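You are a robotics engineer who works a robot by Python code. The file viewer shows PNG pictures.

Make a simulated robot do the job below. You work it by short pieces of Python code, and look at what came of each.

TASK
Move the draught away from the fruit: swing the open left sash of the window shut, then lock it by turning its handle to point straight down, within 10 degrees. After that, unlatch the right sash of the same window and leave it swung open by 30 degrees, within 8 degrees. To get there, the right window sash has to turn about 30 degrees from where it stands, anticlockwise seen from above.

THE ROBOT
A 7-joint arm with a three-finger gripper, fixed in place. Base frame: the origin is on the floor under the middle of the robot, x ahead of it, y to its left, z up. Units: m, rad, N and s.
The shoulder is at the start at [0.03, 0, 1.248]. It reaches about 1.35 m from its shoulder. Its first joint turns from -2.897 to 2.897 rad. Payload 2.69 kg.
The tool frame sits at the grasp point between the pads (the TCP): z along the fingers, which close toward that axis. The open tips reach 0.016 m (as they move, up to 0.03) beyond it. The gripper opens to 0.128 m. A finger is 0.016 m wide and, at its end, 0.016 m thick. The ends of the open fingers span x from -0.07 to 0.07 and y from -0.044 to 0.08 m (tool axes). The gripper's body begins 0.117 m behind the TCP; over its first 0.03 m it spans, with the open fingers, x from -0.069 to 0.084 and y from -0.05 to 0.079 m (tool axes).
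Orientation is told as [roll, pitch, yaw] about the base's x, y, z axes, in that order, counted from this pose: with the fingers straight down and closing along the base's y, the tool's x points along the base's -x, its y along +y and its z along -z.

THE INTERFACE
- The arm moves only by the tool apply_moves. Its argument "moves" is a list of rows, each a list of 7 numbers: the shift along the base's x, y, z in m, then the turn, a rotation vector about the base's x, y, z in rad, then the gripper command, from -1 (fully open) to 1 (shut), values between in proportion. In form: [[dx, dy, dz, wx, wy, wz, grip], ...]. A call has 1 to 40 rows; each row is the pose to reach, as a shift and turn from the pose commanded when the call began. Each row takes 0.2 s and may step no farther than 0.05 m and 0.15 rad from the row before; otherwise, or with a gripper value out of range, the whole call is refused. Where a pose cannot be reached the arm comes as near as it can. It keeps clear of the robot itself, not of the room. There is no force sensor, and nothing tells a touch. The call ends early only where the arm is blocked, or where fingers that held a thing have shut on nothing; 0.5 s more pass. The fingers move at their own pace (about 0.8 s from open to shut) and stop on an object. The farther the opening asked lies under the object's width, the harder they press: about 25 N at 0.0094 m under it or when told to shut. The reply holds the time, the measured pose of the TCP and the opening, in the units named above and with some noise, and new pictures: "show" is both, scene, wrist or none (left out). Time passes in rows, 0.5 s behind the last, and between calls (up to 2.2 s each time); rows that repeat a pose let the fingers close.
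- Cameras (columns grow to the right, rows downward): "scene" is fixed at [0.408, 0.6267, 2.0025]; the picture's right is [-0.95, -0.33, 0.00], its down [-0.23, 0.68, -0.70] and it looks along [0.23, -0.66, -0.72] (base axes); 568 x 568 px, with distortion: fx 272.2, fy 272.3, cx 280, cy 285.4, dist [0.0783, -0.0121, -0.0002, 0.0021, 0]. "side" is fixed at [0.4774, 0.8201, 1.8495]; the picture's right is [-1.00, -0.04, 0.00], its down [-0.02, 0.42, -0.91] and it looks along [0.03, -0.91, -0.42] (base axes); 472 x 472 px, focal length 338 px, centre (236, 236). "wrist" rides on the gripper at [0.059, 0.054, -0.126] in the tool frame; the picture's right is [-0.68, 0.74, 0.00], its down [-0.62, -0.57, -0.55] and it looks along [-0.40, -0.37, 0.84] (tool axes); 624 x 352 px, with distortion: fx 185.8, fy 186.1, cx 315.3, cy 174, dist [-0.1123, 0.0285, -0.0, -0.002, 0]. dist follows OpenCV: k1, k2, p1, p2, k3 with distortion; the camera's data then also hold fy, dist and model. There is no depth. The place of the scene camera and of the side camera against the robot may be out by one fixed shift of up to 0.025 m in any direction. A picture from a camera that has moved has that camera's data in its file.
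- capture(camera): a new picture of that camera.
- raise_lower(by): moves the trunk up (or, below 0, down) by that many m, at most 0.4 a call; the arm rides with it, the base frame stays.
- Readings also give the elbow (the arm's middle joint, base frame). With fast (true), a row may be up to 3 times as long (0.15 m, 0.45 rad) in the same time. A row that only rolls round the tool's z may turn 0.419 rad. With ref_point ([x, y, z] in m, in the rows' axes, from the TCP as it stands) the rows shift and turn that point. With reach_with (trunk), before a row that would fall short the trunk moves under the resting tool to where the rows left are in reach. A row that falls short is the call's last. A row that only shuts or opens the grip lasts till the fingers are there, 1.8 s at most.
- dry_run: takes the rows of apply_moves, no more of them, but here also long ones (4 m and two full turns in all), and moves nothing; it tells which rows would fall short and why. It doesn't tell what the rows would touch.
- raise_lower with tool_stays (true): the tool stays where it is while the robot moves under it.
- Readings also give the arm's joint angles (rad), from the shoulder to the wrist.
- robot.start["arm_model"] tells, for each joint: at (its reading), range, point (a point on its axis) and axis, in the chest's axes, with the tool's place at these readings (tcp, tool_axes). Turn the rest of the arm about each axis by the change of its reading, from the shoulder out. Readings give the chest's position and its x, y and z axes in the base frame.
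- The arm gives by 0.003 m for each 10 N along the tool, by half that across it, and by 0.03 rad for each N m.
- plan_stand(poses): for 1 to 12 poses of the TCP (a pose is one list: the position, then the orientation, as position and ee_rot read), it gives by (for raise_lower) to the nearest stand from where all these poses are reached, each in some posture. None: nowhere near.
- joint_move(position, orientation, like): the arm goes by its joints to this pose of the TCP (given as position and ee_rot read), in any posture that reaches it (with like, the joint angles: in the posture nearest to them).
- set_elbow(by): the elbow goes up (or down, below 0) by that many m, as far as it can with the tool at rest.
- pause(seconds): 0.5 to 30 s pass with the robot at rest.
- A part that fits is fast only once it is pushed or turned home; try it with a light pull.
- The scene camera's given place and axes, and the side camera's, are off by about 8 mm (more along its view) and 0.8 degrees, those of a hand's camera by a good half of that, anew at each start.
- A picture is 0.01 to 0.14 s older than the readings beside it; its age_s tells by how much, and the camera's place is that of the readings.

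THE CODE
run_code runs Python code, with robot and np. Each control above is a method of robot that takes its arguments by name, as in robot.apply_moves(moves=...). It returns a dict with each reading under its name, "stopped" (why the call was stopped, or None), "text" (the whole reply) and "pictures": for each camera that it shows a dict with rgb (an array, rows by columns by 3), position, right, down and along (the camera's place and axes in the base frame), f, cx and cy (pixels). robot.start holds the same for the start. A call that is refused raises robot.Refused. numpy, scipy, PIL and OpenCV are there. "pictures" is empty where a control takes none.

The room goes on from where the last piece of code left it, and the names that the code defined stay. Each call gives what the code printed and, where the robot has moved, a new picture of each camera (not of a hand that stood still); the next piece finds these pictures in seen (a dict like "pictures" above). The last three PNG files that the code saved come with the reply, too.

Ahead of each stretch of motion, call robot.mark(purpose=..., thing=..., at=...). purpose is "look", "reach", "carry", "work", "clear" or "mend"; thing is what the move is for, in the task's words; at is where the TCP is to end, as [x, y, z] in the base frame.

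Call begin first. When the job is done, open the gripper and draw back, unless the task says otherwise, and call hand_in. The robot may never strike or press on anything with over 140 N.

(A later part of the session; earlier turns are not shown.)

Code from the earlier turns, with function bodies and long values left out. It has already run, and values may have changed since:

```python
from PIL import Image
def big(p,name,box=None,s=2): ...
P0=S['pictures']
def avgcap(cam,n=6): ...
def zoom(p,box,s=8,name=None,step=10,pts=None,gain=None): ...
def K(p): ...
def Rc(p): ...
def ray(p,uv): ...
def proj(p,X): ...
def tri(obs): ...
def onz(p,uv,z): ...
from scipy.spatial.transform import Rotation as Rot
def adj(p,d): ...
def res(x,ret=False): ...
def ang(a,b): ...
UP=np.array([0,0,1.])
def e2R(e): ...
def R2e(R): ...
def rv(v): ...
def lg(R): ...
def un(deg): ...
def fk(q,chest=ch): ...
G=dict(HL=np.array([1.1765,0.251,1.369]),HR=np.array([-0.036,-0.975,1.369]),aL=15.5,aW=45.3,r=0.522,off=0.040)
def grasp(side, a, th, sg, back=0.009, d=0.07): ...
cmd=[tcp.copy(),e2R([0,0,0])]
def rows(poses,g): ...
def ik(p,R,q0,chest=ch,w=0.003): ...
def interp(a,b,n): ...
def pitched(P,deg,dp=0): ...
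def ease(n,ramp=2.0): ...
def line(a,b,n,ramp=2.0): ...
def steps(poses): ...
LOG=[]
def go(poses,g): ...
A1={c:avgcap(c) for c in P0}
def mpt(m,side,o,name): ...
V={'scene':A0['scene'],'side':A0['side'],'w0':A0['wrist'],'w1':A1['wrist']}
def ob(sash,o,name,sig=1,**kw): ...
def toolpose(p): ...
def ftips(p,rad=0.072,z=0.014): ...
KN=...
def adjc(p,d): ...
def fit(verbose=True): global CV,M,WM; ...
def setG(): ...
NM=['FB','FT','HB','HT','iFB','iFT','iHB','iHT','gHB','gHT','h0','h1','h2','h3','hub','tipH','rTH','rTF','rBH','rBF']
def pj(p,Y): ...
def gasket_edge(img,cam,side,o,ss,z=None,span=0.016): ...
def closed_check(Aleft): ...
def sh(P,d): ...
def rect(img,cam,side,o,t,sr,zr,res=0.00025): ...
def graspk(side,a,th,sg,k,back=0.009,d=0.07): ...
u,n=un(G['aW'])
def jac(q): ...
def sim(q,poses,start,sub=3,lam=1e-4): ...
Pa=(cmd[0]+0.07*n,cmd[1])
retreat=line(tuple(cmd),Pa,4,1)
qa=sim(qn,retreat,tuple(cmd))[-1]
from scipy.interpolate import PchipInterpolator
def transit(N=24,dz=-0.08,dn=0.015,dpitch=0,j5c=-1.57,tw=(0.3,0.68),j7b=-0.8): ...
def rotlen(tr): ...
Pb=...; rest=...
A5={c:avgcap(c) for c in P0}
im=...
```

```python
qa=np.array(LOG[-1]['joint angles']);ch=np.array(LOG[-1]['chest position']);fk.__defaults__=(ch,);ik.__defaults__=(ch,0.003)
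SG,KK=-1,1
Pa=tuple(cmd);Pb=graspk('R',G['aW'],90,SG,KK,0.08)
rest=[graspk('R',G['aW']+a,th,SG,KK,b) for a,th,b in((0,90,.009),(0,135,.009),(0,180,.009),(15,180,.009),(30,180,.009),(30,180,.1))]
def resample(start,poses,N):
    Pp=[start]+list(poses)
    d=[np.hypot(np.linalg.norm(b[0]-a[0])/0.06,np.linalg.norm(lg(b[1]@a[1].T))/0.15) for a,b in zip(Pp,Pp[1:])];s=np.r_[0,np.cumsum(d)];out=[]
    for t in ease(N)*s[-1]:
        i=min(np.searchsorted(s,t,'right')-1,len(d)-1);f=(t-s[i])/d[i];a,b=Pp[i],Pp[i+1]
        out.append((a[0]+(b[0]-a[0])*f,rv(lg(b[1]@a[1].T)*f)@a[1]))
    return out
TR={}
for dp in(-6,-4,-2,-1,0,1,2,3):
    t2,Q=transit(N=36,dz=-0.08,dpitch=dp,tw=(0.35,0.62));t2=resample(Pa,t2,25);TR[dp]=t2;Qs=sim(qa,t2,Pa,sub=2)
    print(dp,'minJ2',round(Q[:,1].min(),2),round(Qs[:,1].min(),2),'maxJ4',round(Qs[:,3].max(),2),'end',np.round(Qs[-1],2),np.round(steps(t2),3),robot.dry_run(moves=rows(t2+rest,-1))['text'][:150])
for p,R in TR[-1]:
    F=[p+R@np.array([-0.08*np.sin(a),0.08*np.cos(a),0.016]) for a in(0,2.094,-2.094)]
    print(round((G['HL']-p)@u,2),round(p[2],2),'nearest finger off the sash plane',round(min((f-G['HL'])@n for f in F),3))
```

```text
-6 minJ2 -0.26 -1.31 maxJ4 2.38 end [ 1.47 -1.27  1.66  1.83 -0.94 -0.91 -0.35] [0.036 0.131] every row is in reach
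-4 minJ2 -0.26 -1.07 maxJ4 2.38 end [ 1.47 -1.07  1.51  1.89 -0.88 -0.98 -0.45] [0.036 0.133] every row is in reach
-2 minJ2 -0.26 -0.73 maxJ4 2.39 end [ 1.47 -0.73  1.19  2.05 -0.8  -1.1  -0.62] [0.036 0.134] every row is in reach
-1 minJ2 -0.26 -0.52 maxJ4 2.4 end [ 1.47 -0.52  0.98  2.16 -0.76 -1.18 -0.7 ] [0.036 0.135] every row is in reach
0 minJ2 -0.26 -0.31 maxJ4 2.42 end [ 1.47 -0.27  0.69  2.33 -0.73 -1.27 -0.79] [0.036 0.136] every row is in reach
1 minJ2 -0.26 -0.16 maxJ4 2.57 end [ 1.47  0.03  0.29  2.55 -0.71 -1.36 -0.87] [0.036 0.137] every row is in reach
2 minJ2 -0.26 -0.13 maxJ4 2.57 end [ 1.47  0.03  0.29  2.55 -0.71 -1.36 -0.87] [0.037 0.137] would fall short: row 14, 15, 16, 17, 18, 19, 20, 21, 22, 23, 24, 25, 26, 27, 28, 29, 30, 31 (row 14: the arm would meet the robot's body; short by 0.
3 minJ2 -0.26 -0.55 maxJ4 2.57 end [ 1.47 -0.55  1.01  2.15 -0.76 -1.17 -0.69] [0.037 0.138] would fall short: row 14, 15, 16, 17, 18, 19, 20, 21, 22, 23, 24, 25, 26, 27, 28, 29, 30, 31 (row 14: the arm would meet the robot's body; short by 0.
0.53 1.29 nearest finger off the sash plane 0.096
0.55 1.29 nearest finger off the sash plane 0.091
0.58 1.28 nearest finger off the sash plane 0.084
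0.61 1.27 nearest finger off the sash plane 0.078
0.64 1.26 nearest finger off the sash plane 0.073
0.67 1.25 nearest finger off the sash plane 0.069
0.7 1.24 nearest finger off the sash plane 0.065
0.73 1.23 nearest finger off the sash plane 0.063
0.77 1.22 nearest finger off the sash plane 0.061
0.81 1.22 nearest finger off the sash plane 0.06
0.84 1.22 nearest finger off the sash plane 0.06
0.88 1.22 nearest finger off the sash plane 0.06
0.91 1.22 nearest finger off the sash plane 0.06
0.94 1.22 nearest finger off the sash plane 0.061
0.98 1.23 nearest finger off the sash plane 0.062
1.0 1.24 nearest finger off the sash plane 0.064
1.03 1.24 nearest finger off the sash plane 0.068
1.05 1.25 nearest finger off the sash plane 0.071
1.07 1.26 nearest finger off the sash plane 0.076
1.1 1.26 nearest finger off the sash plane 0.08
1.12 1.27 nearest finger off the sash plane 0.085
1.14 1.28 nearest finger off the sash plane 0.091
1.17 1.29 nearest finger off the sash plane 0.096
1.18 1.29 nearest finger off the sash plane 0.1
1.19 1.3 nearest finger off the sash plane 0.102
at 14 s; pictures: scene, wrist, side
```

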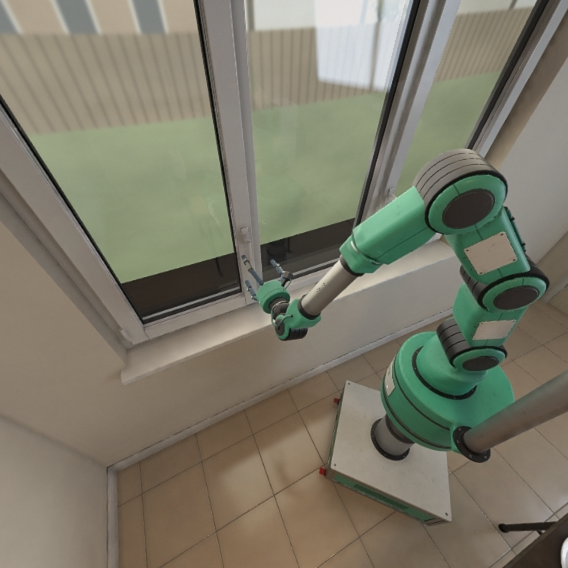

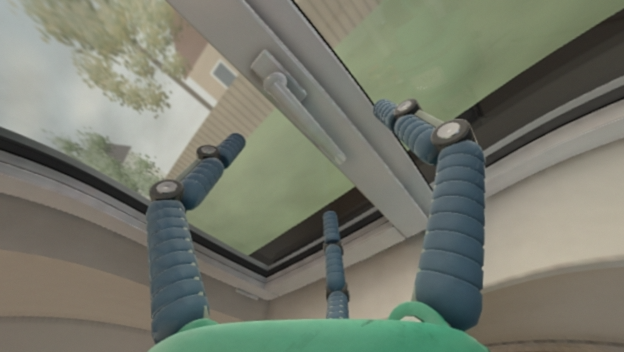

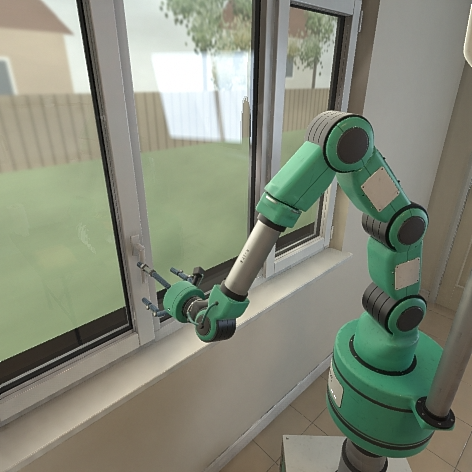

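```python
robot.mark(purpose='reach',thing='handle of the right sash',at=[float(v) for v in rest[0][0]])
r=go(TR[-1],-1)
A6={c:avgcap(c) for c in P0}
w=adjc(A6['wrist'],WM)
Y=[mpt(M,'R',0,n_) for n_ in NM+['tipD']]
c0=pj(w,[mpt(M,'R',0,'hub'),mpt(M,'R',0,'tipD')]);print(c0)
cx,cy=c0.mean(0).astype(int)
zoom(w,(max(0,cx-85),max(0,cy-80),min(624,cx+85),min(352,cy+80)),7,'a.png',gain=1,pts=pj(w,Y))
zoom(A6['scene'],(345,170,470,280),8,'b.png',gain=1,pts=pj(CV['scene'],Y+ftips(A6['wrist'])))
zoom(A6['side'],(240,175,360,295),8,'c.png',gain=1,pts=pj(CV['side'],Y+ftips(A6['wrist'])))
```

```text
time: 19.8
position: [0.2583, -0.5132, 1.297]
ee_rot: [-1.569, -0.517, 0.788]
opening: 0.1279
joint angles: [1.477, -0.386, 0.808, 2.257, -0.747, -1.22, -0.744]
elbow: [0.0348, -0.0522, 1.7329]
joints allow a turn about the tool's z of: [3.84, -0.175]
trunk travel left (down, up): [-0.195, 0.155]
chest position: [-0.0002, 0.0006, 1.2446]
chest axes: [[1.0, 0.0004, -0.0001], [-0.0004, 1.0, -0.0001], [0.0001, 0.0001, 1.0]]
stopped None err [-0.0004 -0.001  -0.0009] [-0.0036  0.0058  0.0013]
[[297.0858 179.9135]
 [325.5733  92.1287]]
at 20 s; pictures: scene, wrist, side, a.png, b.png, c.png
```

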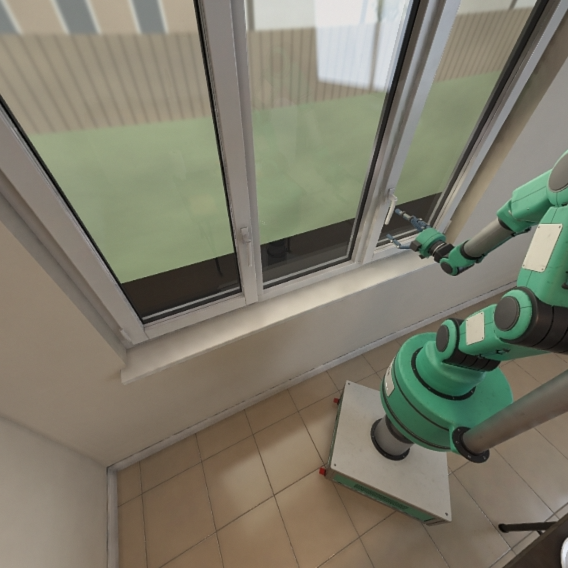

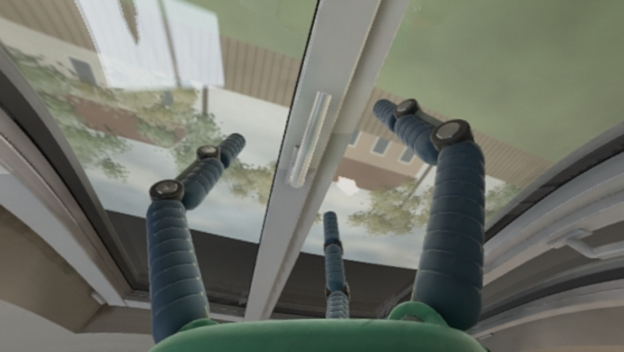

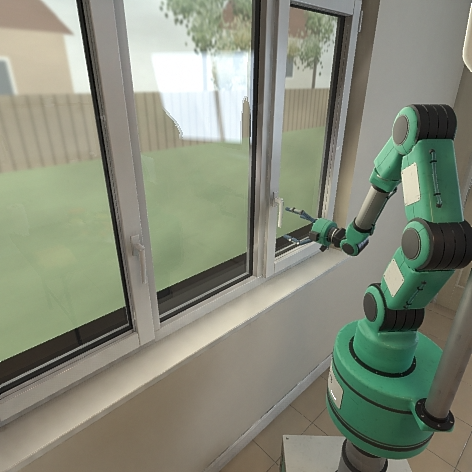

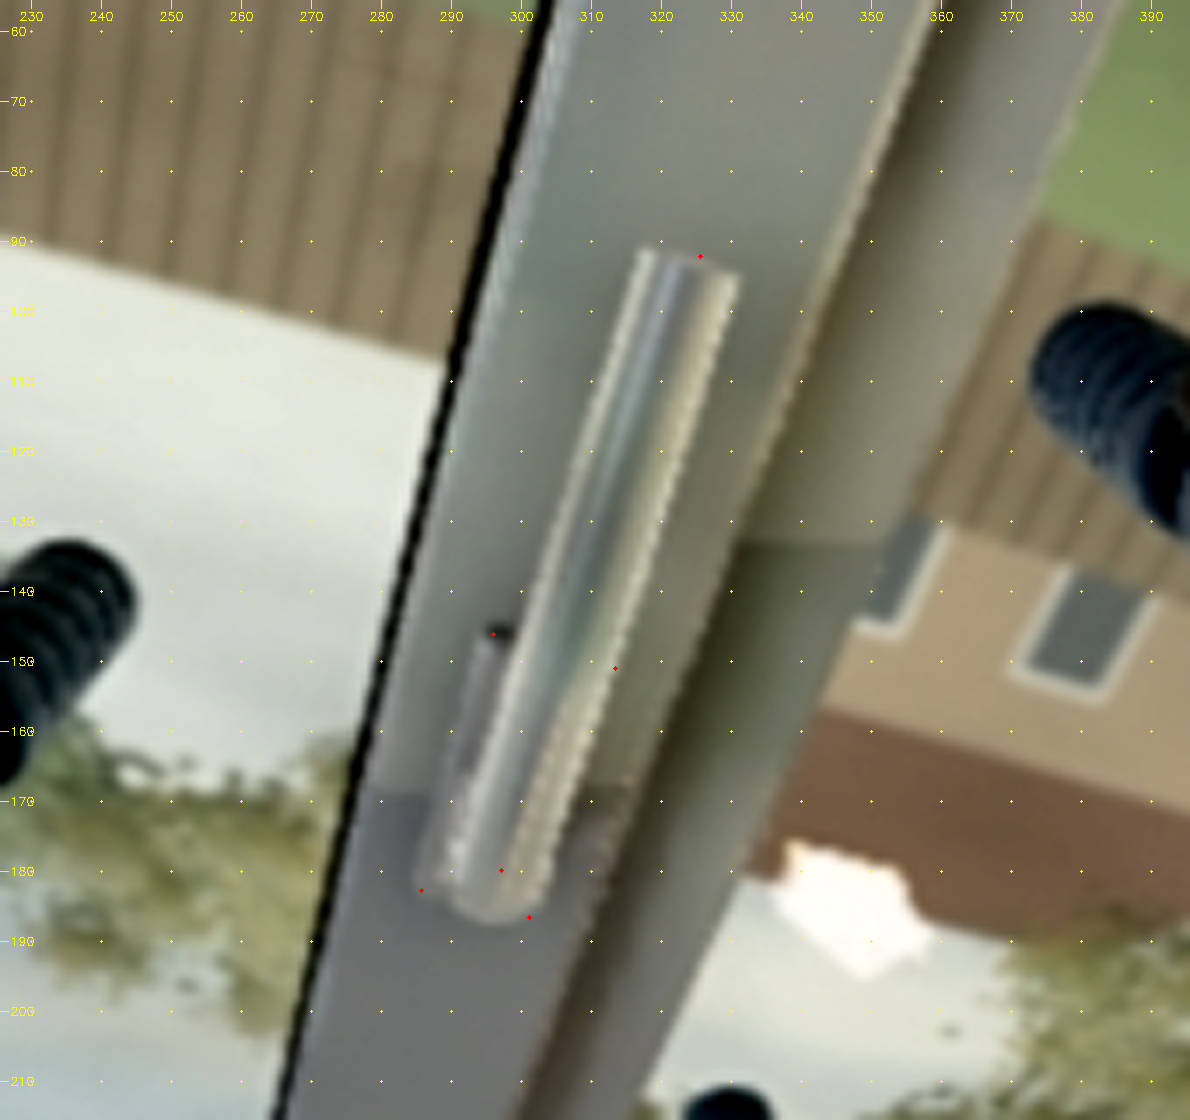

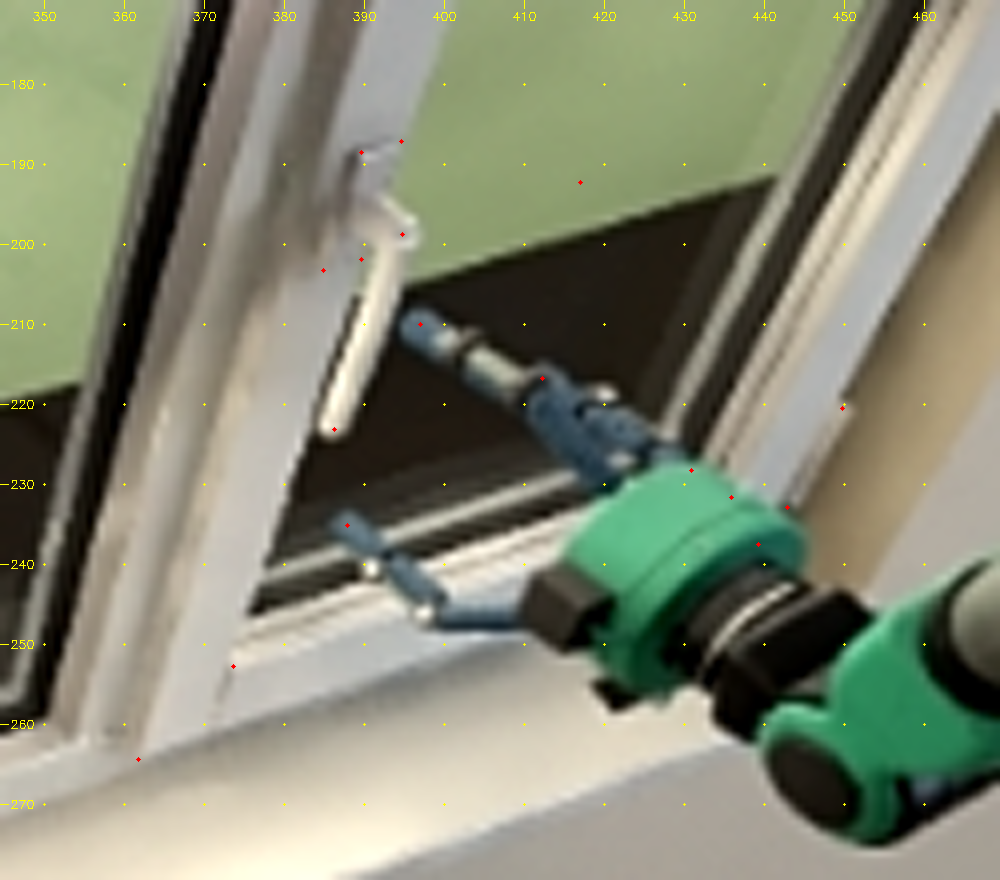

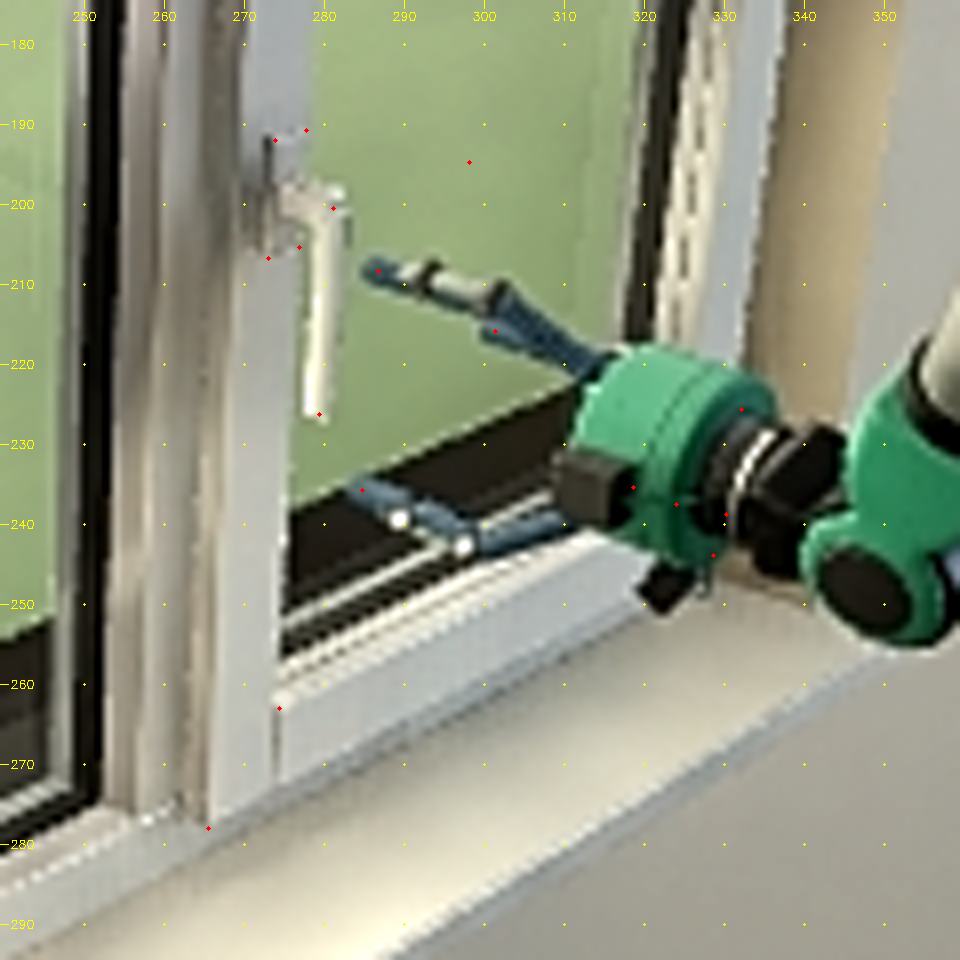

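```python
V['w6']=A6['wrist']
ob('R',0,'tipD',0.8,w6=(324.3,93));ob('R',0,'rBH',1,w6=(294.7,146));ob('R',0,'rTH',1,w6=(284.8,182.7));ob('R',0,'hub',1,w6=(296.5,180.3))
f6=ftips(A6['wrist']);print(pj(CV['scene'],f6),pj(CV['side'],f6))
KN+=[(f6[0],'scene',np.array((387.3,234.8)),.7),(f6[1],'scene',np.array((396.3,209.8)),.7),(f6[0],'side',np.array((284.3,235.6)),.7),(f6[1],'side',np.array((286,208.4)),.7),(f6[2],'side',np.array((300.8,216)),.7)]
fit(False);setG();print(mpt(M,'R',0,'hub'))
def planR(d=0.07):
    g1=graspk('R',G['aW'],90,SG,KK,d=d)
    app=line(tuple(cmd),g1,5,1)
    turn=[graspk('R',G['aW'],90+90*s,SG,KK,d=d) for s in ease(13)]
    opn=[graspk('R',G['aW']+30*s,180,SG,KK,d=d) for s in ease(13)]
    back=line(opn[-1],graspk('R',G['aW']+30,180,SG,KK,0.11,d=d),5,1)
    return app,turn,opn,back
app,turn,opn,back=planR()
print(robot.dry_run(moves=rows(app+turn+opn+back,-1))['text'])
qn=np.array(LOG[-1]['joint angles']);ch=np.array(LOG[-1]['chest position']);fk.__defaults__=(ch,)
Qs=sim(qn,app+turn+opn+back,tuple(cmd),sub=1)
for q in Qs[::3]: Pj=fk(q)[2];print(np.round(q,2),'J3',Pj[2],'to mast',round(np.linalg.norm(Pj[2][:2]-[-0.032,0.205]),3),'elbow',Pj[3],'wrist',Pj[5])
print(robot.dry_run(moves=rows([(cmd[0],cmd[1]@rv(-UP*0.1*i)) for i in range(1,16)],-1))['text'])
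```

```text
[[387.9132 235.1923]
 [397.0314 210.005 ]
 [412.2878 216.782 ]] [[284.8541 235.8359]
 [286.7617 208.3758]
 [301.3834 215.914 ]]
cost 41.93128731812901 {'hx': (1.1828, 0.0028), 'hy': (0.2484, 0.0015), 'aW': (45.0488, 0.089), 'D': (1.7234, 0.0051), 'oL': (29.9596, 0.1669), 's0': (0.0063, 0.0031), 's1': (0.5555, 0.0028), 't0': (-0.0025, 0.0018), 'w': (0.0599, 0.0012), 'z0': (0.9715, 0.0023), 'z1': (2.1579, 0.0029), 'tg': (-0.0369, 0.0022), 'wg': (0.0627, 0.0026), 'hb0': (0.0318, 0.0028), 'hb1': (0.1147, 0.0029), 'dsh': (-0.0, 0.0008), 'zh': (1.368, 0.0007), 'off': (0.0381, 0.0019), 'ln': (0.1201, 0.0008), 'rw': (0.013, 0.0002), 'rh': (0.034, 0.0004), 'rt': (0.008, 0.0016), 'oR': (30.0, 30.0), 'oLc': (0.0, 5.0), 'thL': (90.0, 30.0), 'thR': (90.0, 30.0)}
[ 0.3095 -0.5724  1.368 ]
every row is in reach
[ 1.46 -0.38  0.81  2.24 -0.73 -1.21 -0.74] J3 [0.0182 0.101  1.5013] to mast 0.115 elbow [ 0.0359 -0.0544  1.7325] wrist [ 0.0663 -0.3209  1.2979]
[ 1.37 -0.31  0.81  2.15 -0.64 -1.17 -0.76] J3 [0.013  0.0824 1.5075] to mast 0.131 elbow [ 0.0474 -0.0867  1.727 ] wrist [ 0.1028 -0.3581  1.2979]
[ 1.38 -0.3   0.83  2.12 -0.66 -1.16 -0.89] J3 [0.0143 0.0801 1.5083] to mast 0.133 elbow [ 0.048  -0.0944  1.7236] wrist [ 0.1018 -0.3714  1.2979]
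[ 1.44 -0.32  0.86  2.06 -0.73 -1.15 -1.27] J3 [0.0185 0.0855 1.5068] to mast 0.13 elbow [ 0.0422 -0.0941  1.7193] wrist [ 0.0815 -0.3917  1.3061]
[ 1.48 -0.35  0.88  2.01 -0.8  -1.12 -1.63] J3 [0.0214 0.0952 1.5036] to mast 0.122 elbow [ 0.0369 -0.0826  1.7183] wrist [ 0.0655 -0.4078  1.3255]
[ 1.51 -0.41  0.9   1.96 -0.85 -1.08 -1.98] J3 [0.0227 0.109  1.4981] to mast 0.11 elbow [ 0.0337 -0.0615  1.7189] wrist [ 0.0566 -0.4167  1.3526]
[ 1.53 -0.43  0.91  1.96 -0.9  -1.08 -2.08] J3 [0.025  0.1149 1.4956] to mast 0.107 elbow [ 0.0318 -0.0516  1.7196] wrist [ 0.0467 -0.4164  1.3625]
[ 1.7  -0.42  0.89  1.97 -1.17 -1.25 -1.98] J3 [0.0443 0.1118 1.4966] to mast 0.12 elbow [ 0.0229 -0.0511  1.7223] wrist [-0.0242 -0.4105  1.3625]
[ 1.88 -0.37  0.88  1.93 -1.43 -1.45 -1.92] J3 [0.0604 0.0956 1.5018] to mast 0.143 elbow [ 0.0074 -0.0686  1.7212] wrist [-0.1041 -0.4147  1.3625]
[ 2.03 -0.29  0.87  1.84 -1.65 -1.64 -1.9 ] J3 [0.0643 0.0706 1.5092] to mast 0.165 elbow [-0.0192 -0.0987  1.715 ] wrist [-0.1826 -0.4302  1.3625]
[ 2.1  -0.22  0.86  1.76 -1.77 -1.75 -1.9 ] J3 [0.0597 0.0514 1.5141] to mast 0.179 elbow [-0.0424 -0.1221  1.7075] wrist [-0.2333 -0.4467  1.3625]
[ 2.22 -0.18  0.86  1.71 -1.86 -1.83 -1.9 ] J3 [0.0593 0.0398 1.5161] to mast 0.189 elbow [-0.0655 -0.1261  1.7029] wrist [-0.2943 -0.4305  1.3625]
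every row is in reach
at 20 s; pictures: scene, wrist, side
```

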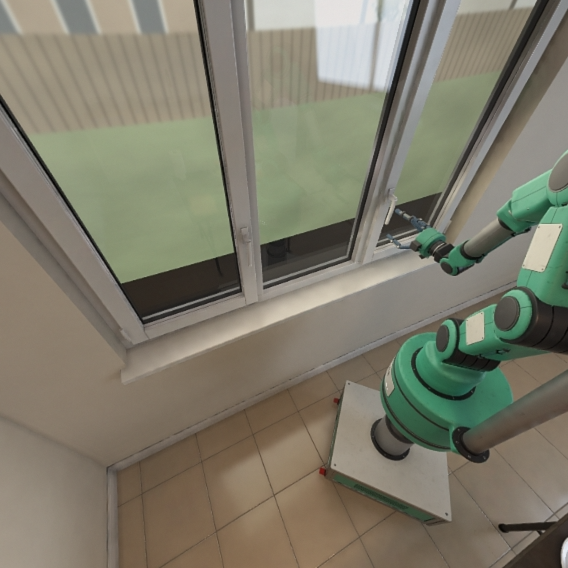

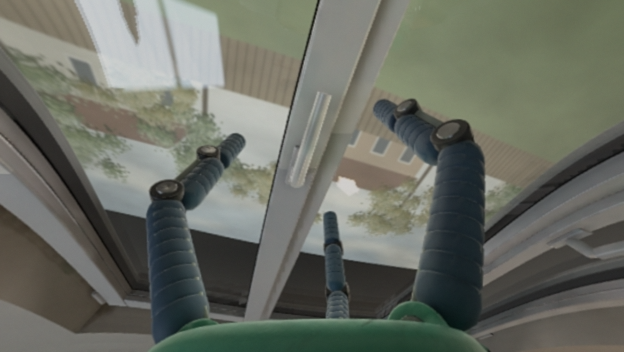

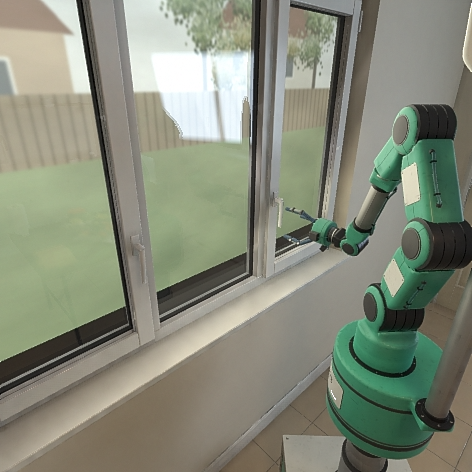

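```python
robot.mark(purpose='reach',thing='handle of the right sash',at=[float(v) for v in app[-1][0]])
r=go(app+[app[-1]],[-1]*5+[1])
A7={c:avgcap(c) for c in P0}
w=adjc(A7['wrist'],WM)
Y=[mpt(M,'R',0,n_) for n_ in NM+['tipD']]
zoom(w,(230,80,400,260),6,'a.png',gain=1,pts=pj(w,Y))
zoom(A7['side'],(240,175,360,295),8,'c.png',gain=1,pts=pj(CV['side'],Y))
print(robot.dry_run(moves=rows(turn+opn+back,1))['text'])
```

```text
time: 22.4
position: [0.3077, -0.5617, 1.2959]
ee_rot: [-1.574, -0.523, 0.789]
opening: 0.0261
joint angles: [1.36, -0.316, 0.845, 2.119, -0.637, -1.164, -0.761]
elbow: [0.0491, -0.0889, 1.7212]
joints allow a turn about the tool's z of: [3.84, -1.222]
trunk travel left (down, up): [-0.195, 0.155]
chest position: [-0.0002, 0.0005, 1.2446]
chest axes: [[1.0, 0.0004, -0.0002], [-0.0004, 1.0, 0.0], [0.0002, 0.0, 1.0]]
stopped None err [ 0.0007  0.0004 -0.0021] [-0.0024 -0.0015  0.0011]
every row is in reach
at 22 s; pictures: scene, wrist, side, a.png, c.png
```

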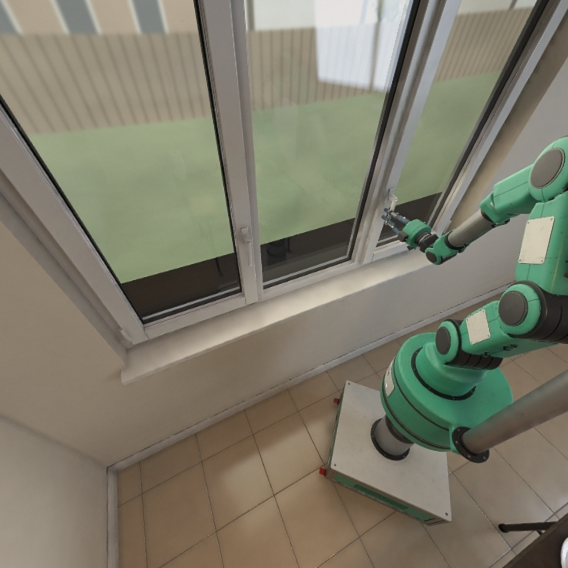

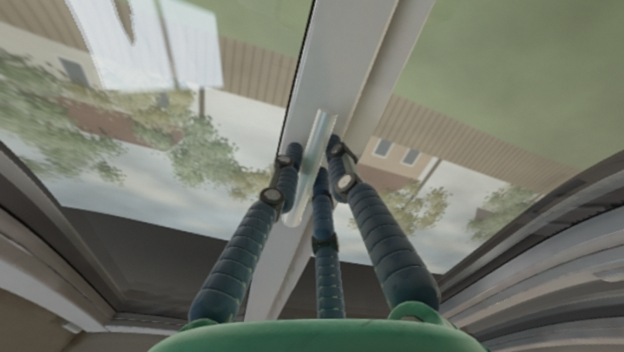

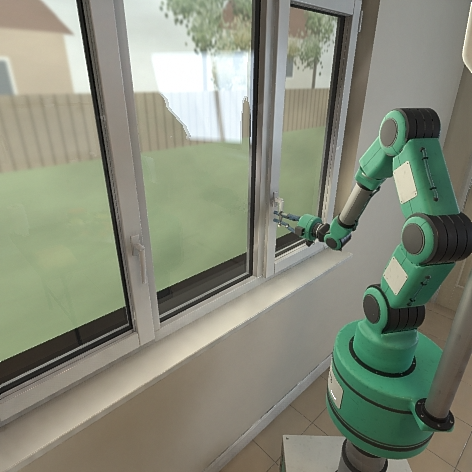

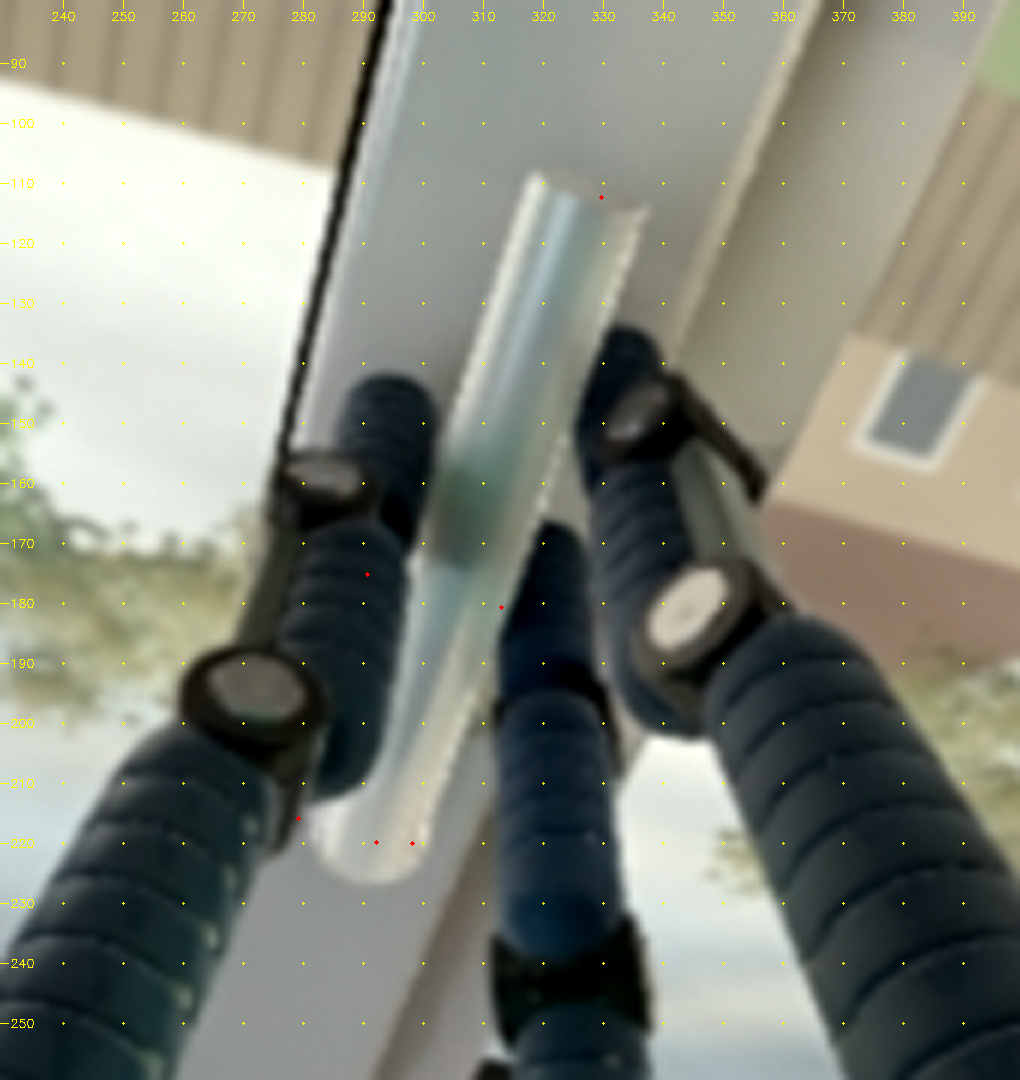

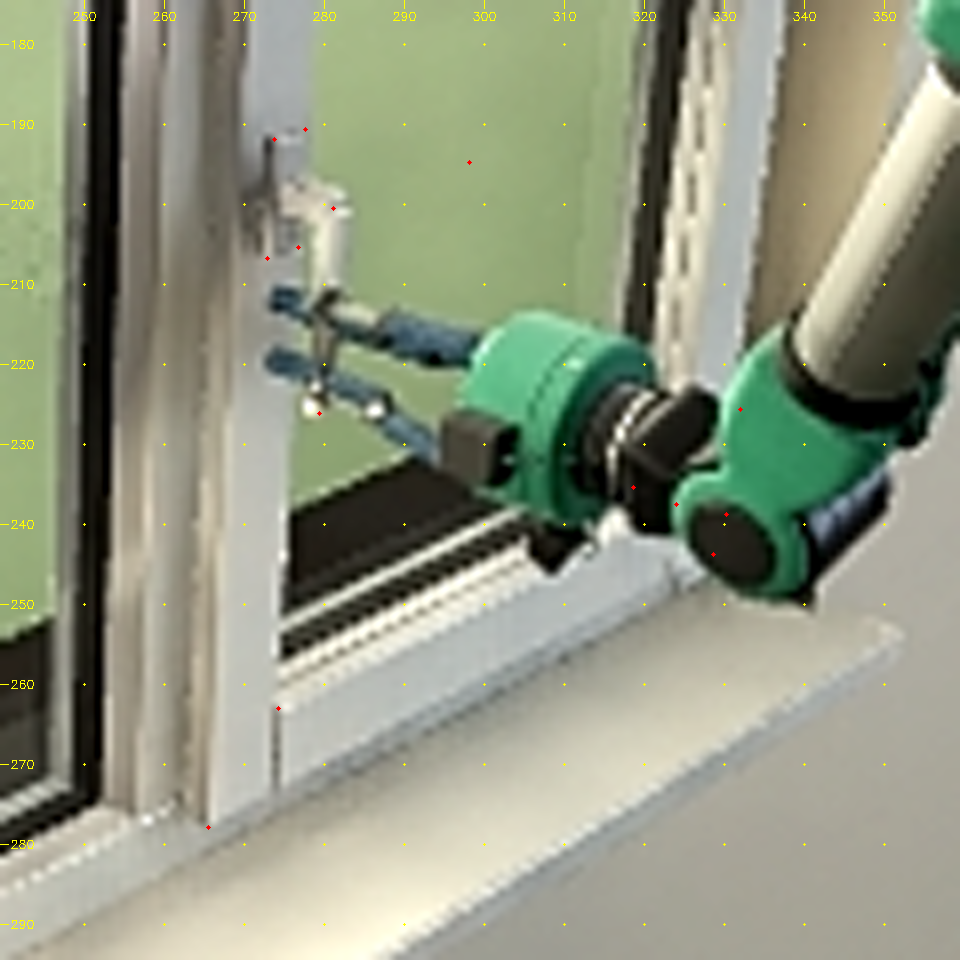

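```python
TH=181.5
turn=[graspk('R',G['aW'],90+(TH-90)*s,SG,KK) for s in ease(13)];print(steps(turn))
d=robot.dry_run(moves=rows(turn,1))['text'];print(d)
assert 'every row' in d
robot.mark(purpose='work',thing='handle of the right sash',at=[float(v) for v in turn[-1][0]])
r=go(turn,1)
A8={c:avgcap(c) for c in P0}
w=adjc(A8['wrist'],WM)
im=rect(A8['wrist']['rgb'],w,'R',0,M['off'],(G['r']+0.05,G['r']-0.15),(M['zh']-0.07,M['zh']+0.07),0.0002)
Image.fromarray(im).save('a.png')
zoom(A8['side'],(240,160,360,285),8,'c.png',gain=1,pts=pj(CV['side'],Y))
```

```text
(np.float64(0.010184947082907563), np.float64(0.14517966050680153))
every row is in reach
time: 25.4
position: [0.2553, -0.6154, 1.3551]
ee_rot: [-1.546, 1.019, 0.806]
opening: 0.0271
joint angles: [1.51, -0.435, 0.934, 1.944, -0.86, -1.054, -2.08]
elbow: [0.0347, -0.0578, 1.7215]
joints allow a turn about the tool's z of: [5.236, -0.175]
trunk travel left (down, up): [-0.195, 0.155]
chest position: [0.0006, -0.0006, 1.2483]
chest axes: [[1.0, 0.0004, -0.0003], [-0.0004, 1.0, 0.0004], [0.0003, -0.0004, 1.0]]
stopped None err [ 0.0017  0.0002 -0.0092] [ 0.0475 -0.0292 -0.0017]
at 25 s; pictures: scene, wrist, side, a.png, c.png
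```

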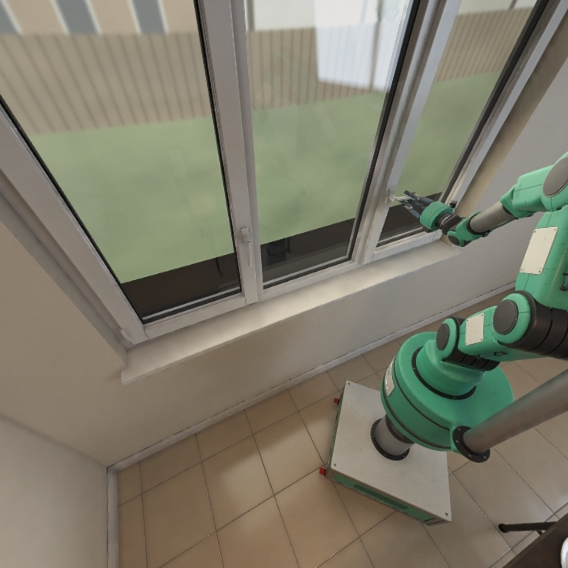

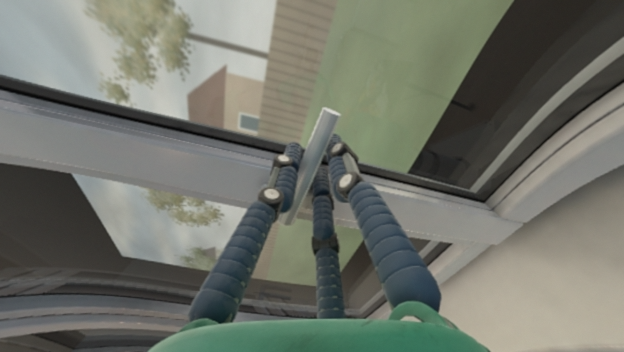

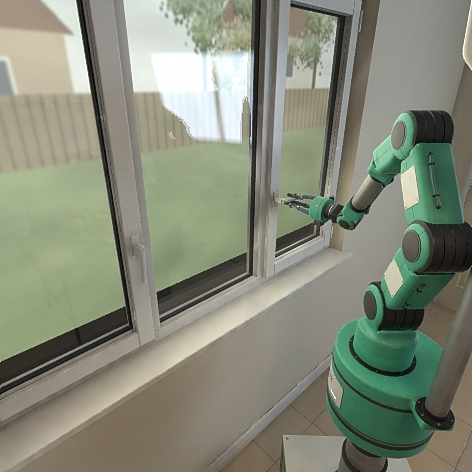

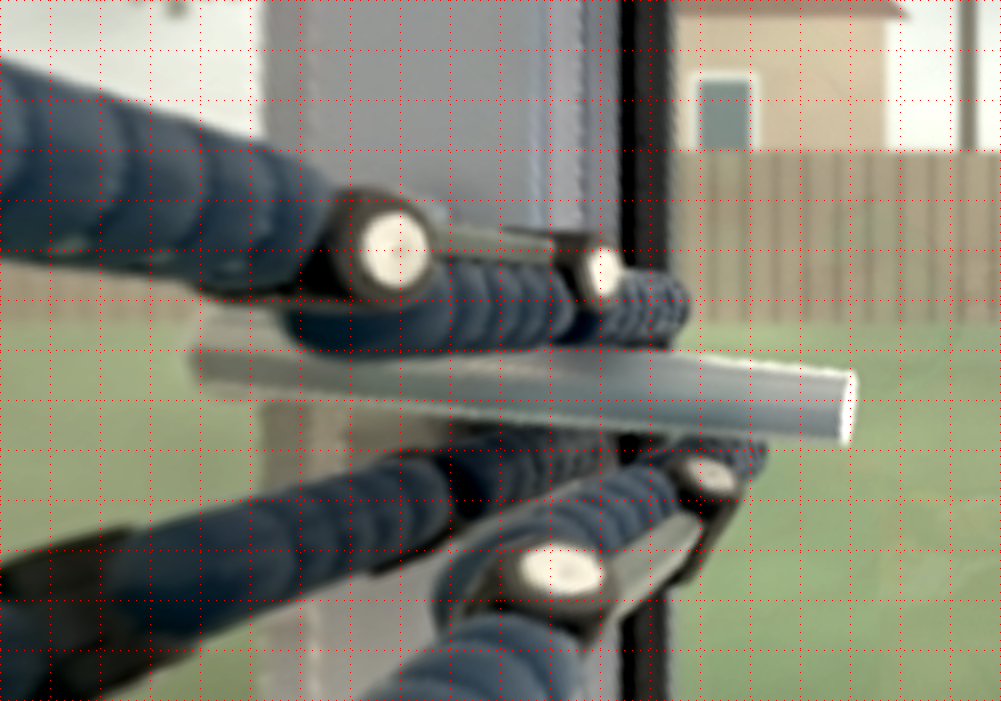

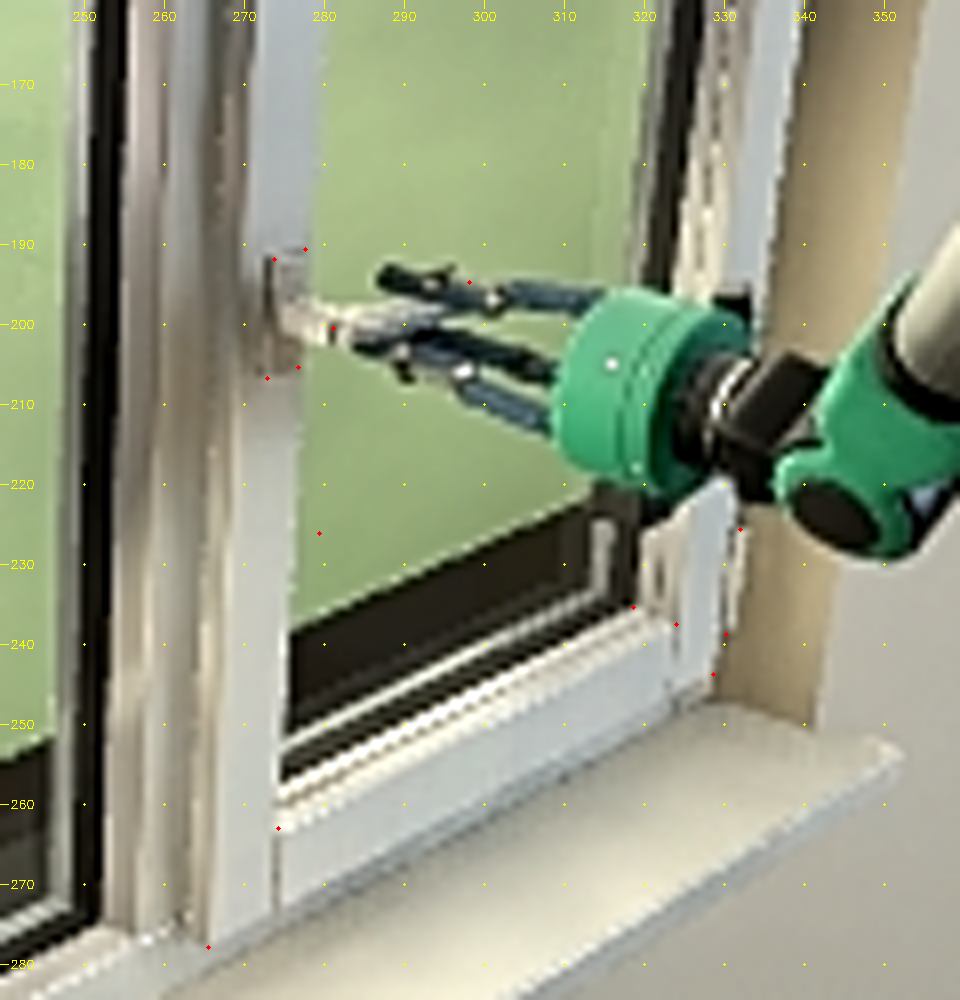

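```python
A9={c:avgcap(c) for c in P0}
p_,R_=toolpose(A9['wrist']);print(p_-cmd[0],lg(R_@cmd[1].T))
p_,R_=toolpose(A8['wrist']);print(p_-cmd[0],lg(R_@cmd[1].T))
print(fk(np.array(LOG[-1]['joint angles']),np.array(LOG[-1]['chest position']))[0]-cmd[0])
im=rect(A9['wrist']['rgb'],adjc(A9['wrist'],WM),'R',0,M['off'],(G['r']+0.05,G['r']-0.15),(M['zh']-0.05,M['zh']+0.05),0.0002)
im2=rect(A1['wrist']['rgb'],CV['w1'],'L','oL',M['off'],(G['r']-0.15,G['r']+0.05),(M['zh']-0.05,M['zh']+0.05),0.0002)
Image.fromarray(im).save('a.png');Image.fromarray(im2).save('b.png')
zoom(A9['side'],(370,90,472,350),4,'c.png')
```

```text
[ 0.0008 -0.0017 -0.0093] [ 0.0508 -0.0306 -0.0021]
[ 0.0008 -0.0017 -0.0093] [ 0.0508 -0.0306 -0.0021]
[-0.0008 -0.0003 -0.0098]
at 25 s; pictures: a.png, b.png, c.png
```

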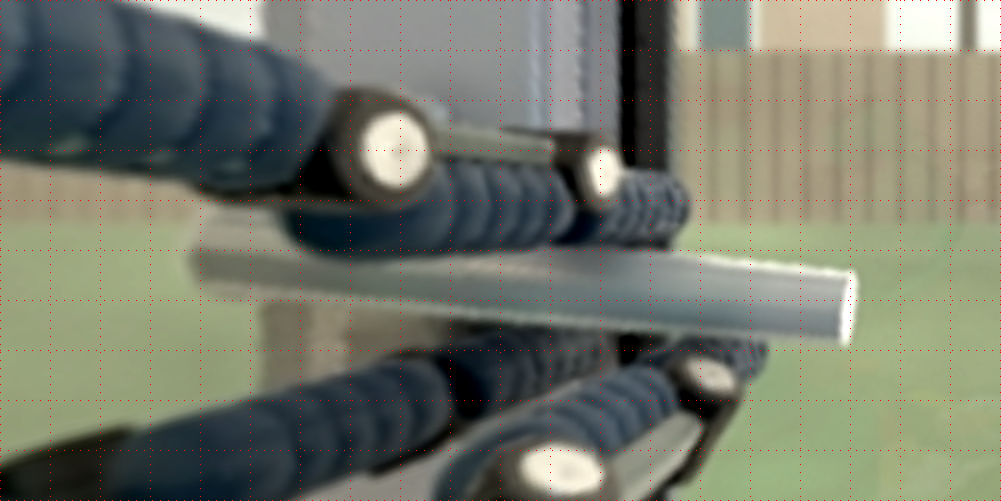

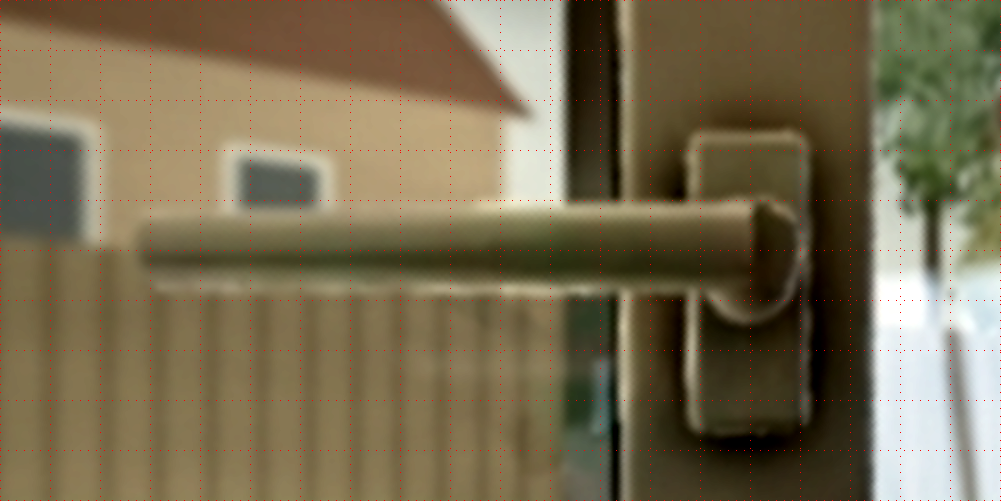

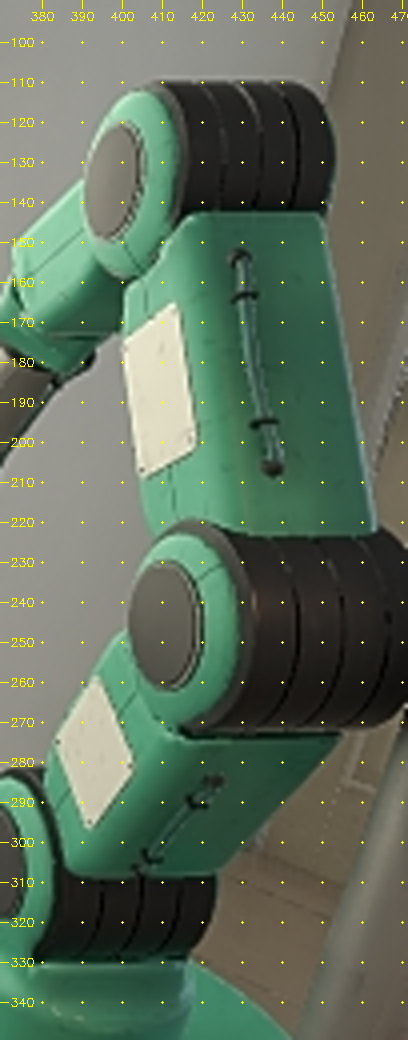

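```python
path=[graspk('R',G['aW']+a,th,SG,KK) for a,th in((0,184.5),(0.2,184.5),(0.7,184.5),(1.3,184.5))]
d=robot.dry_run(moves=rows(path,1))['text'];print(d)
assert 'every row' in d
robot.mark(purpose='work',thing='right sash',at=[float(v) for v in graspk('R',G['aW']+30,180,SG,KK)[0]])
r=go(path,1)
A10={c:avgcap(c) for c in P0}
im=rect(A10['wrist']['rgb'],adjc(A10['wrist'],WM),'R',1.3,M['off'],(G['r']+0.05,G['r']-0.15),(M['zh']-0.05,M['zh']+0.05),0.0002)
Image.fromarray(im).save('a.png')
zoom(A10['side'],(240,160,360,285),8,'c.png',gain=1,pts=pj(CV['side'],Y))
for c in('scene','side'):
    for A in(A9,A10):
        e=gasket_edge(A[c]['rgb'],CV[c],'R',0,np.linspace(0.25,0.42,30));print(c,np.degrees(np.median(e[:,1]/e[:,0])))
```

```text
every row is in reach
time: 26.7
position: [0.2448, -0.6095, 1.3619]
ee_rot: [-1.543, 1.099, 0.829]
opening: 0.0277
joint angles: [1.539, -0.449, 0.932, 1.946, -0.918, -1.073, -2.126]
elbow: [0.0311, -0.0491, 1.7235]
joints allow a turn about the tool's z of: [5.236, 0.0]
trunk travel left (down, up): [-0.195, 0.155]
chest position: [0.0006, -0.001, 1.2483]
chest axes: [[1.0, 0.0004, -0.0003], [-0.0004, 1.0, 0.0008], [0.0003, -0.0008, 1.0]]
stopped None err [-0.0006 -0.0002 -0.0061] [ 0.0279 -0.0093 -0.0049]
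scene 0.4408490551070288
scene 1.622775188458358
side 0.2944818548687126
side 1.3665405761325458
at 27 s; pictures: scene, wrist, side, a.png, c.png
```

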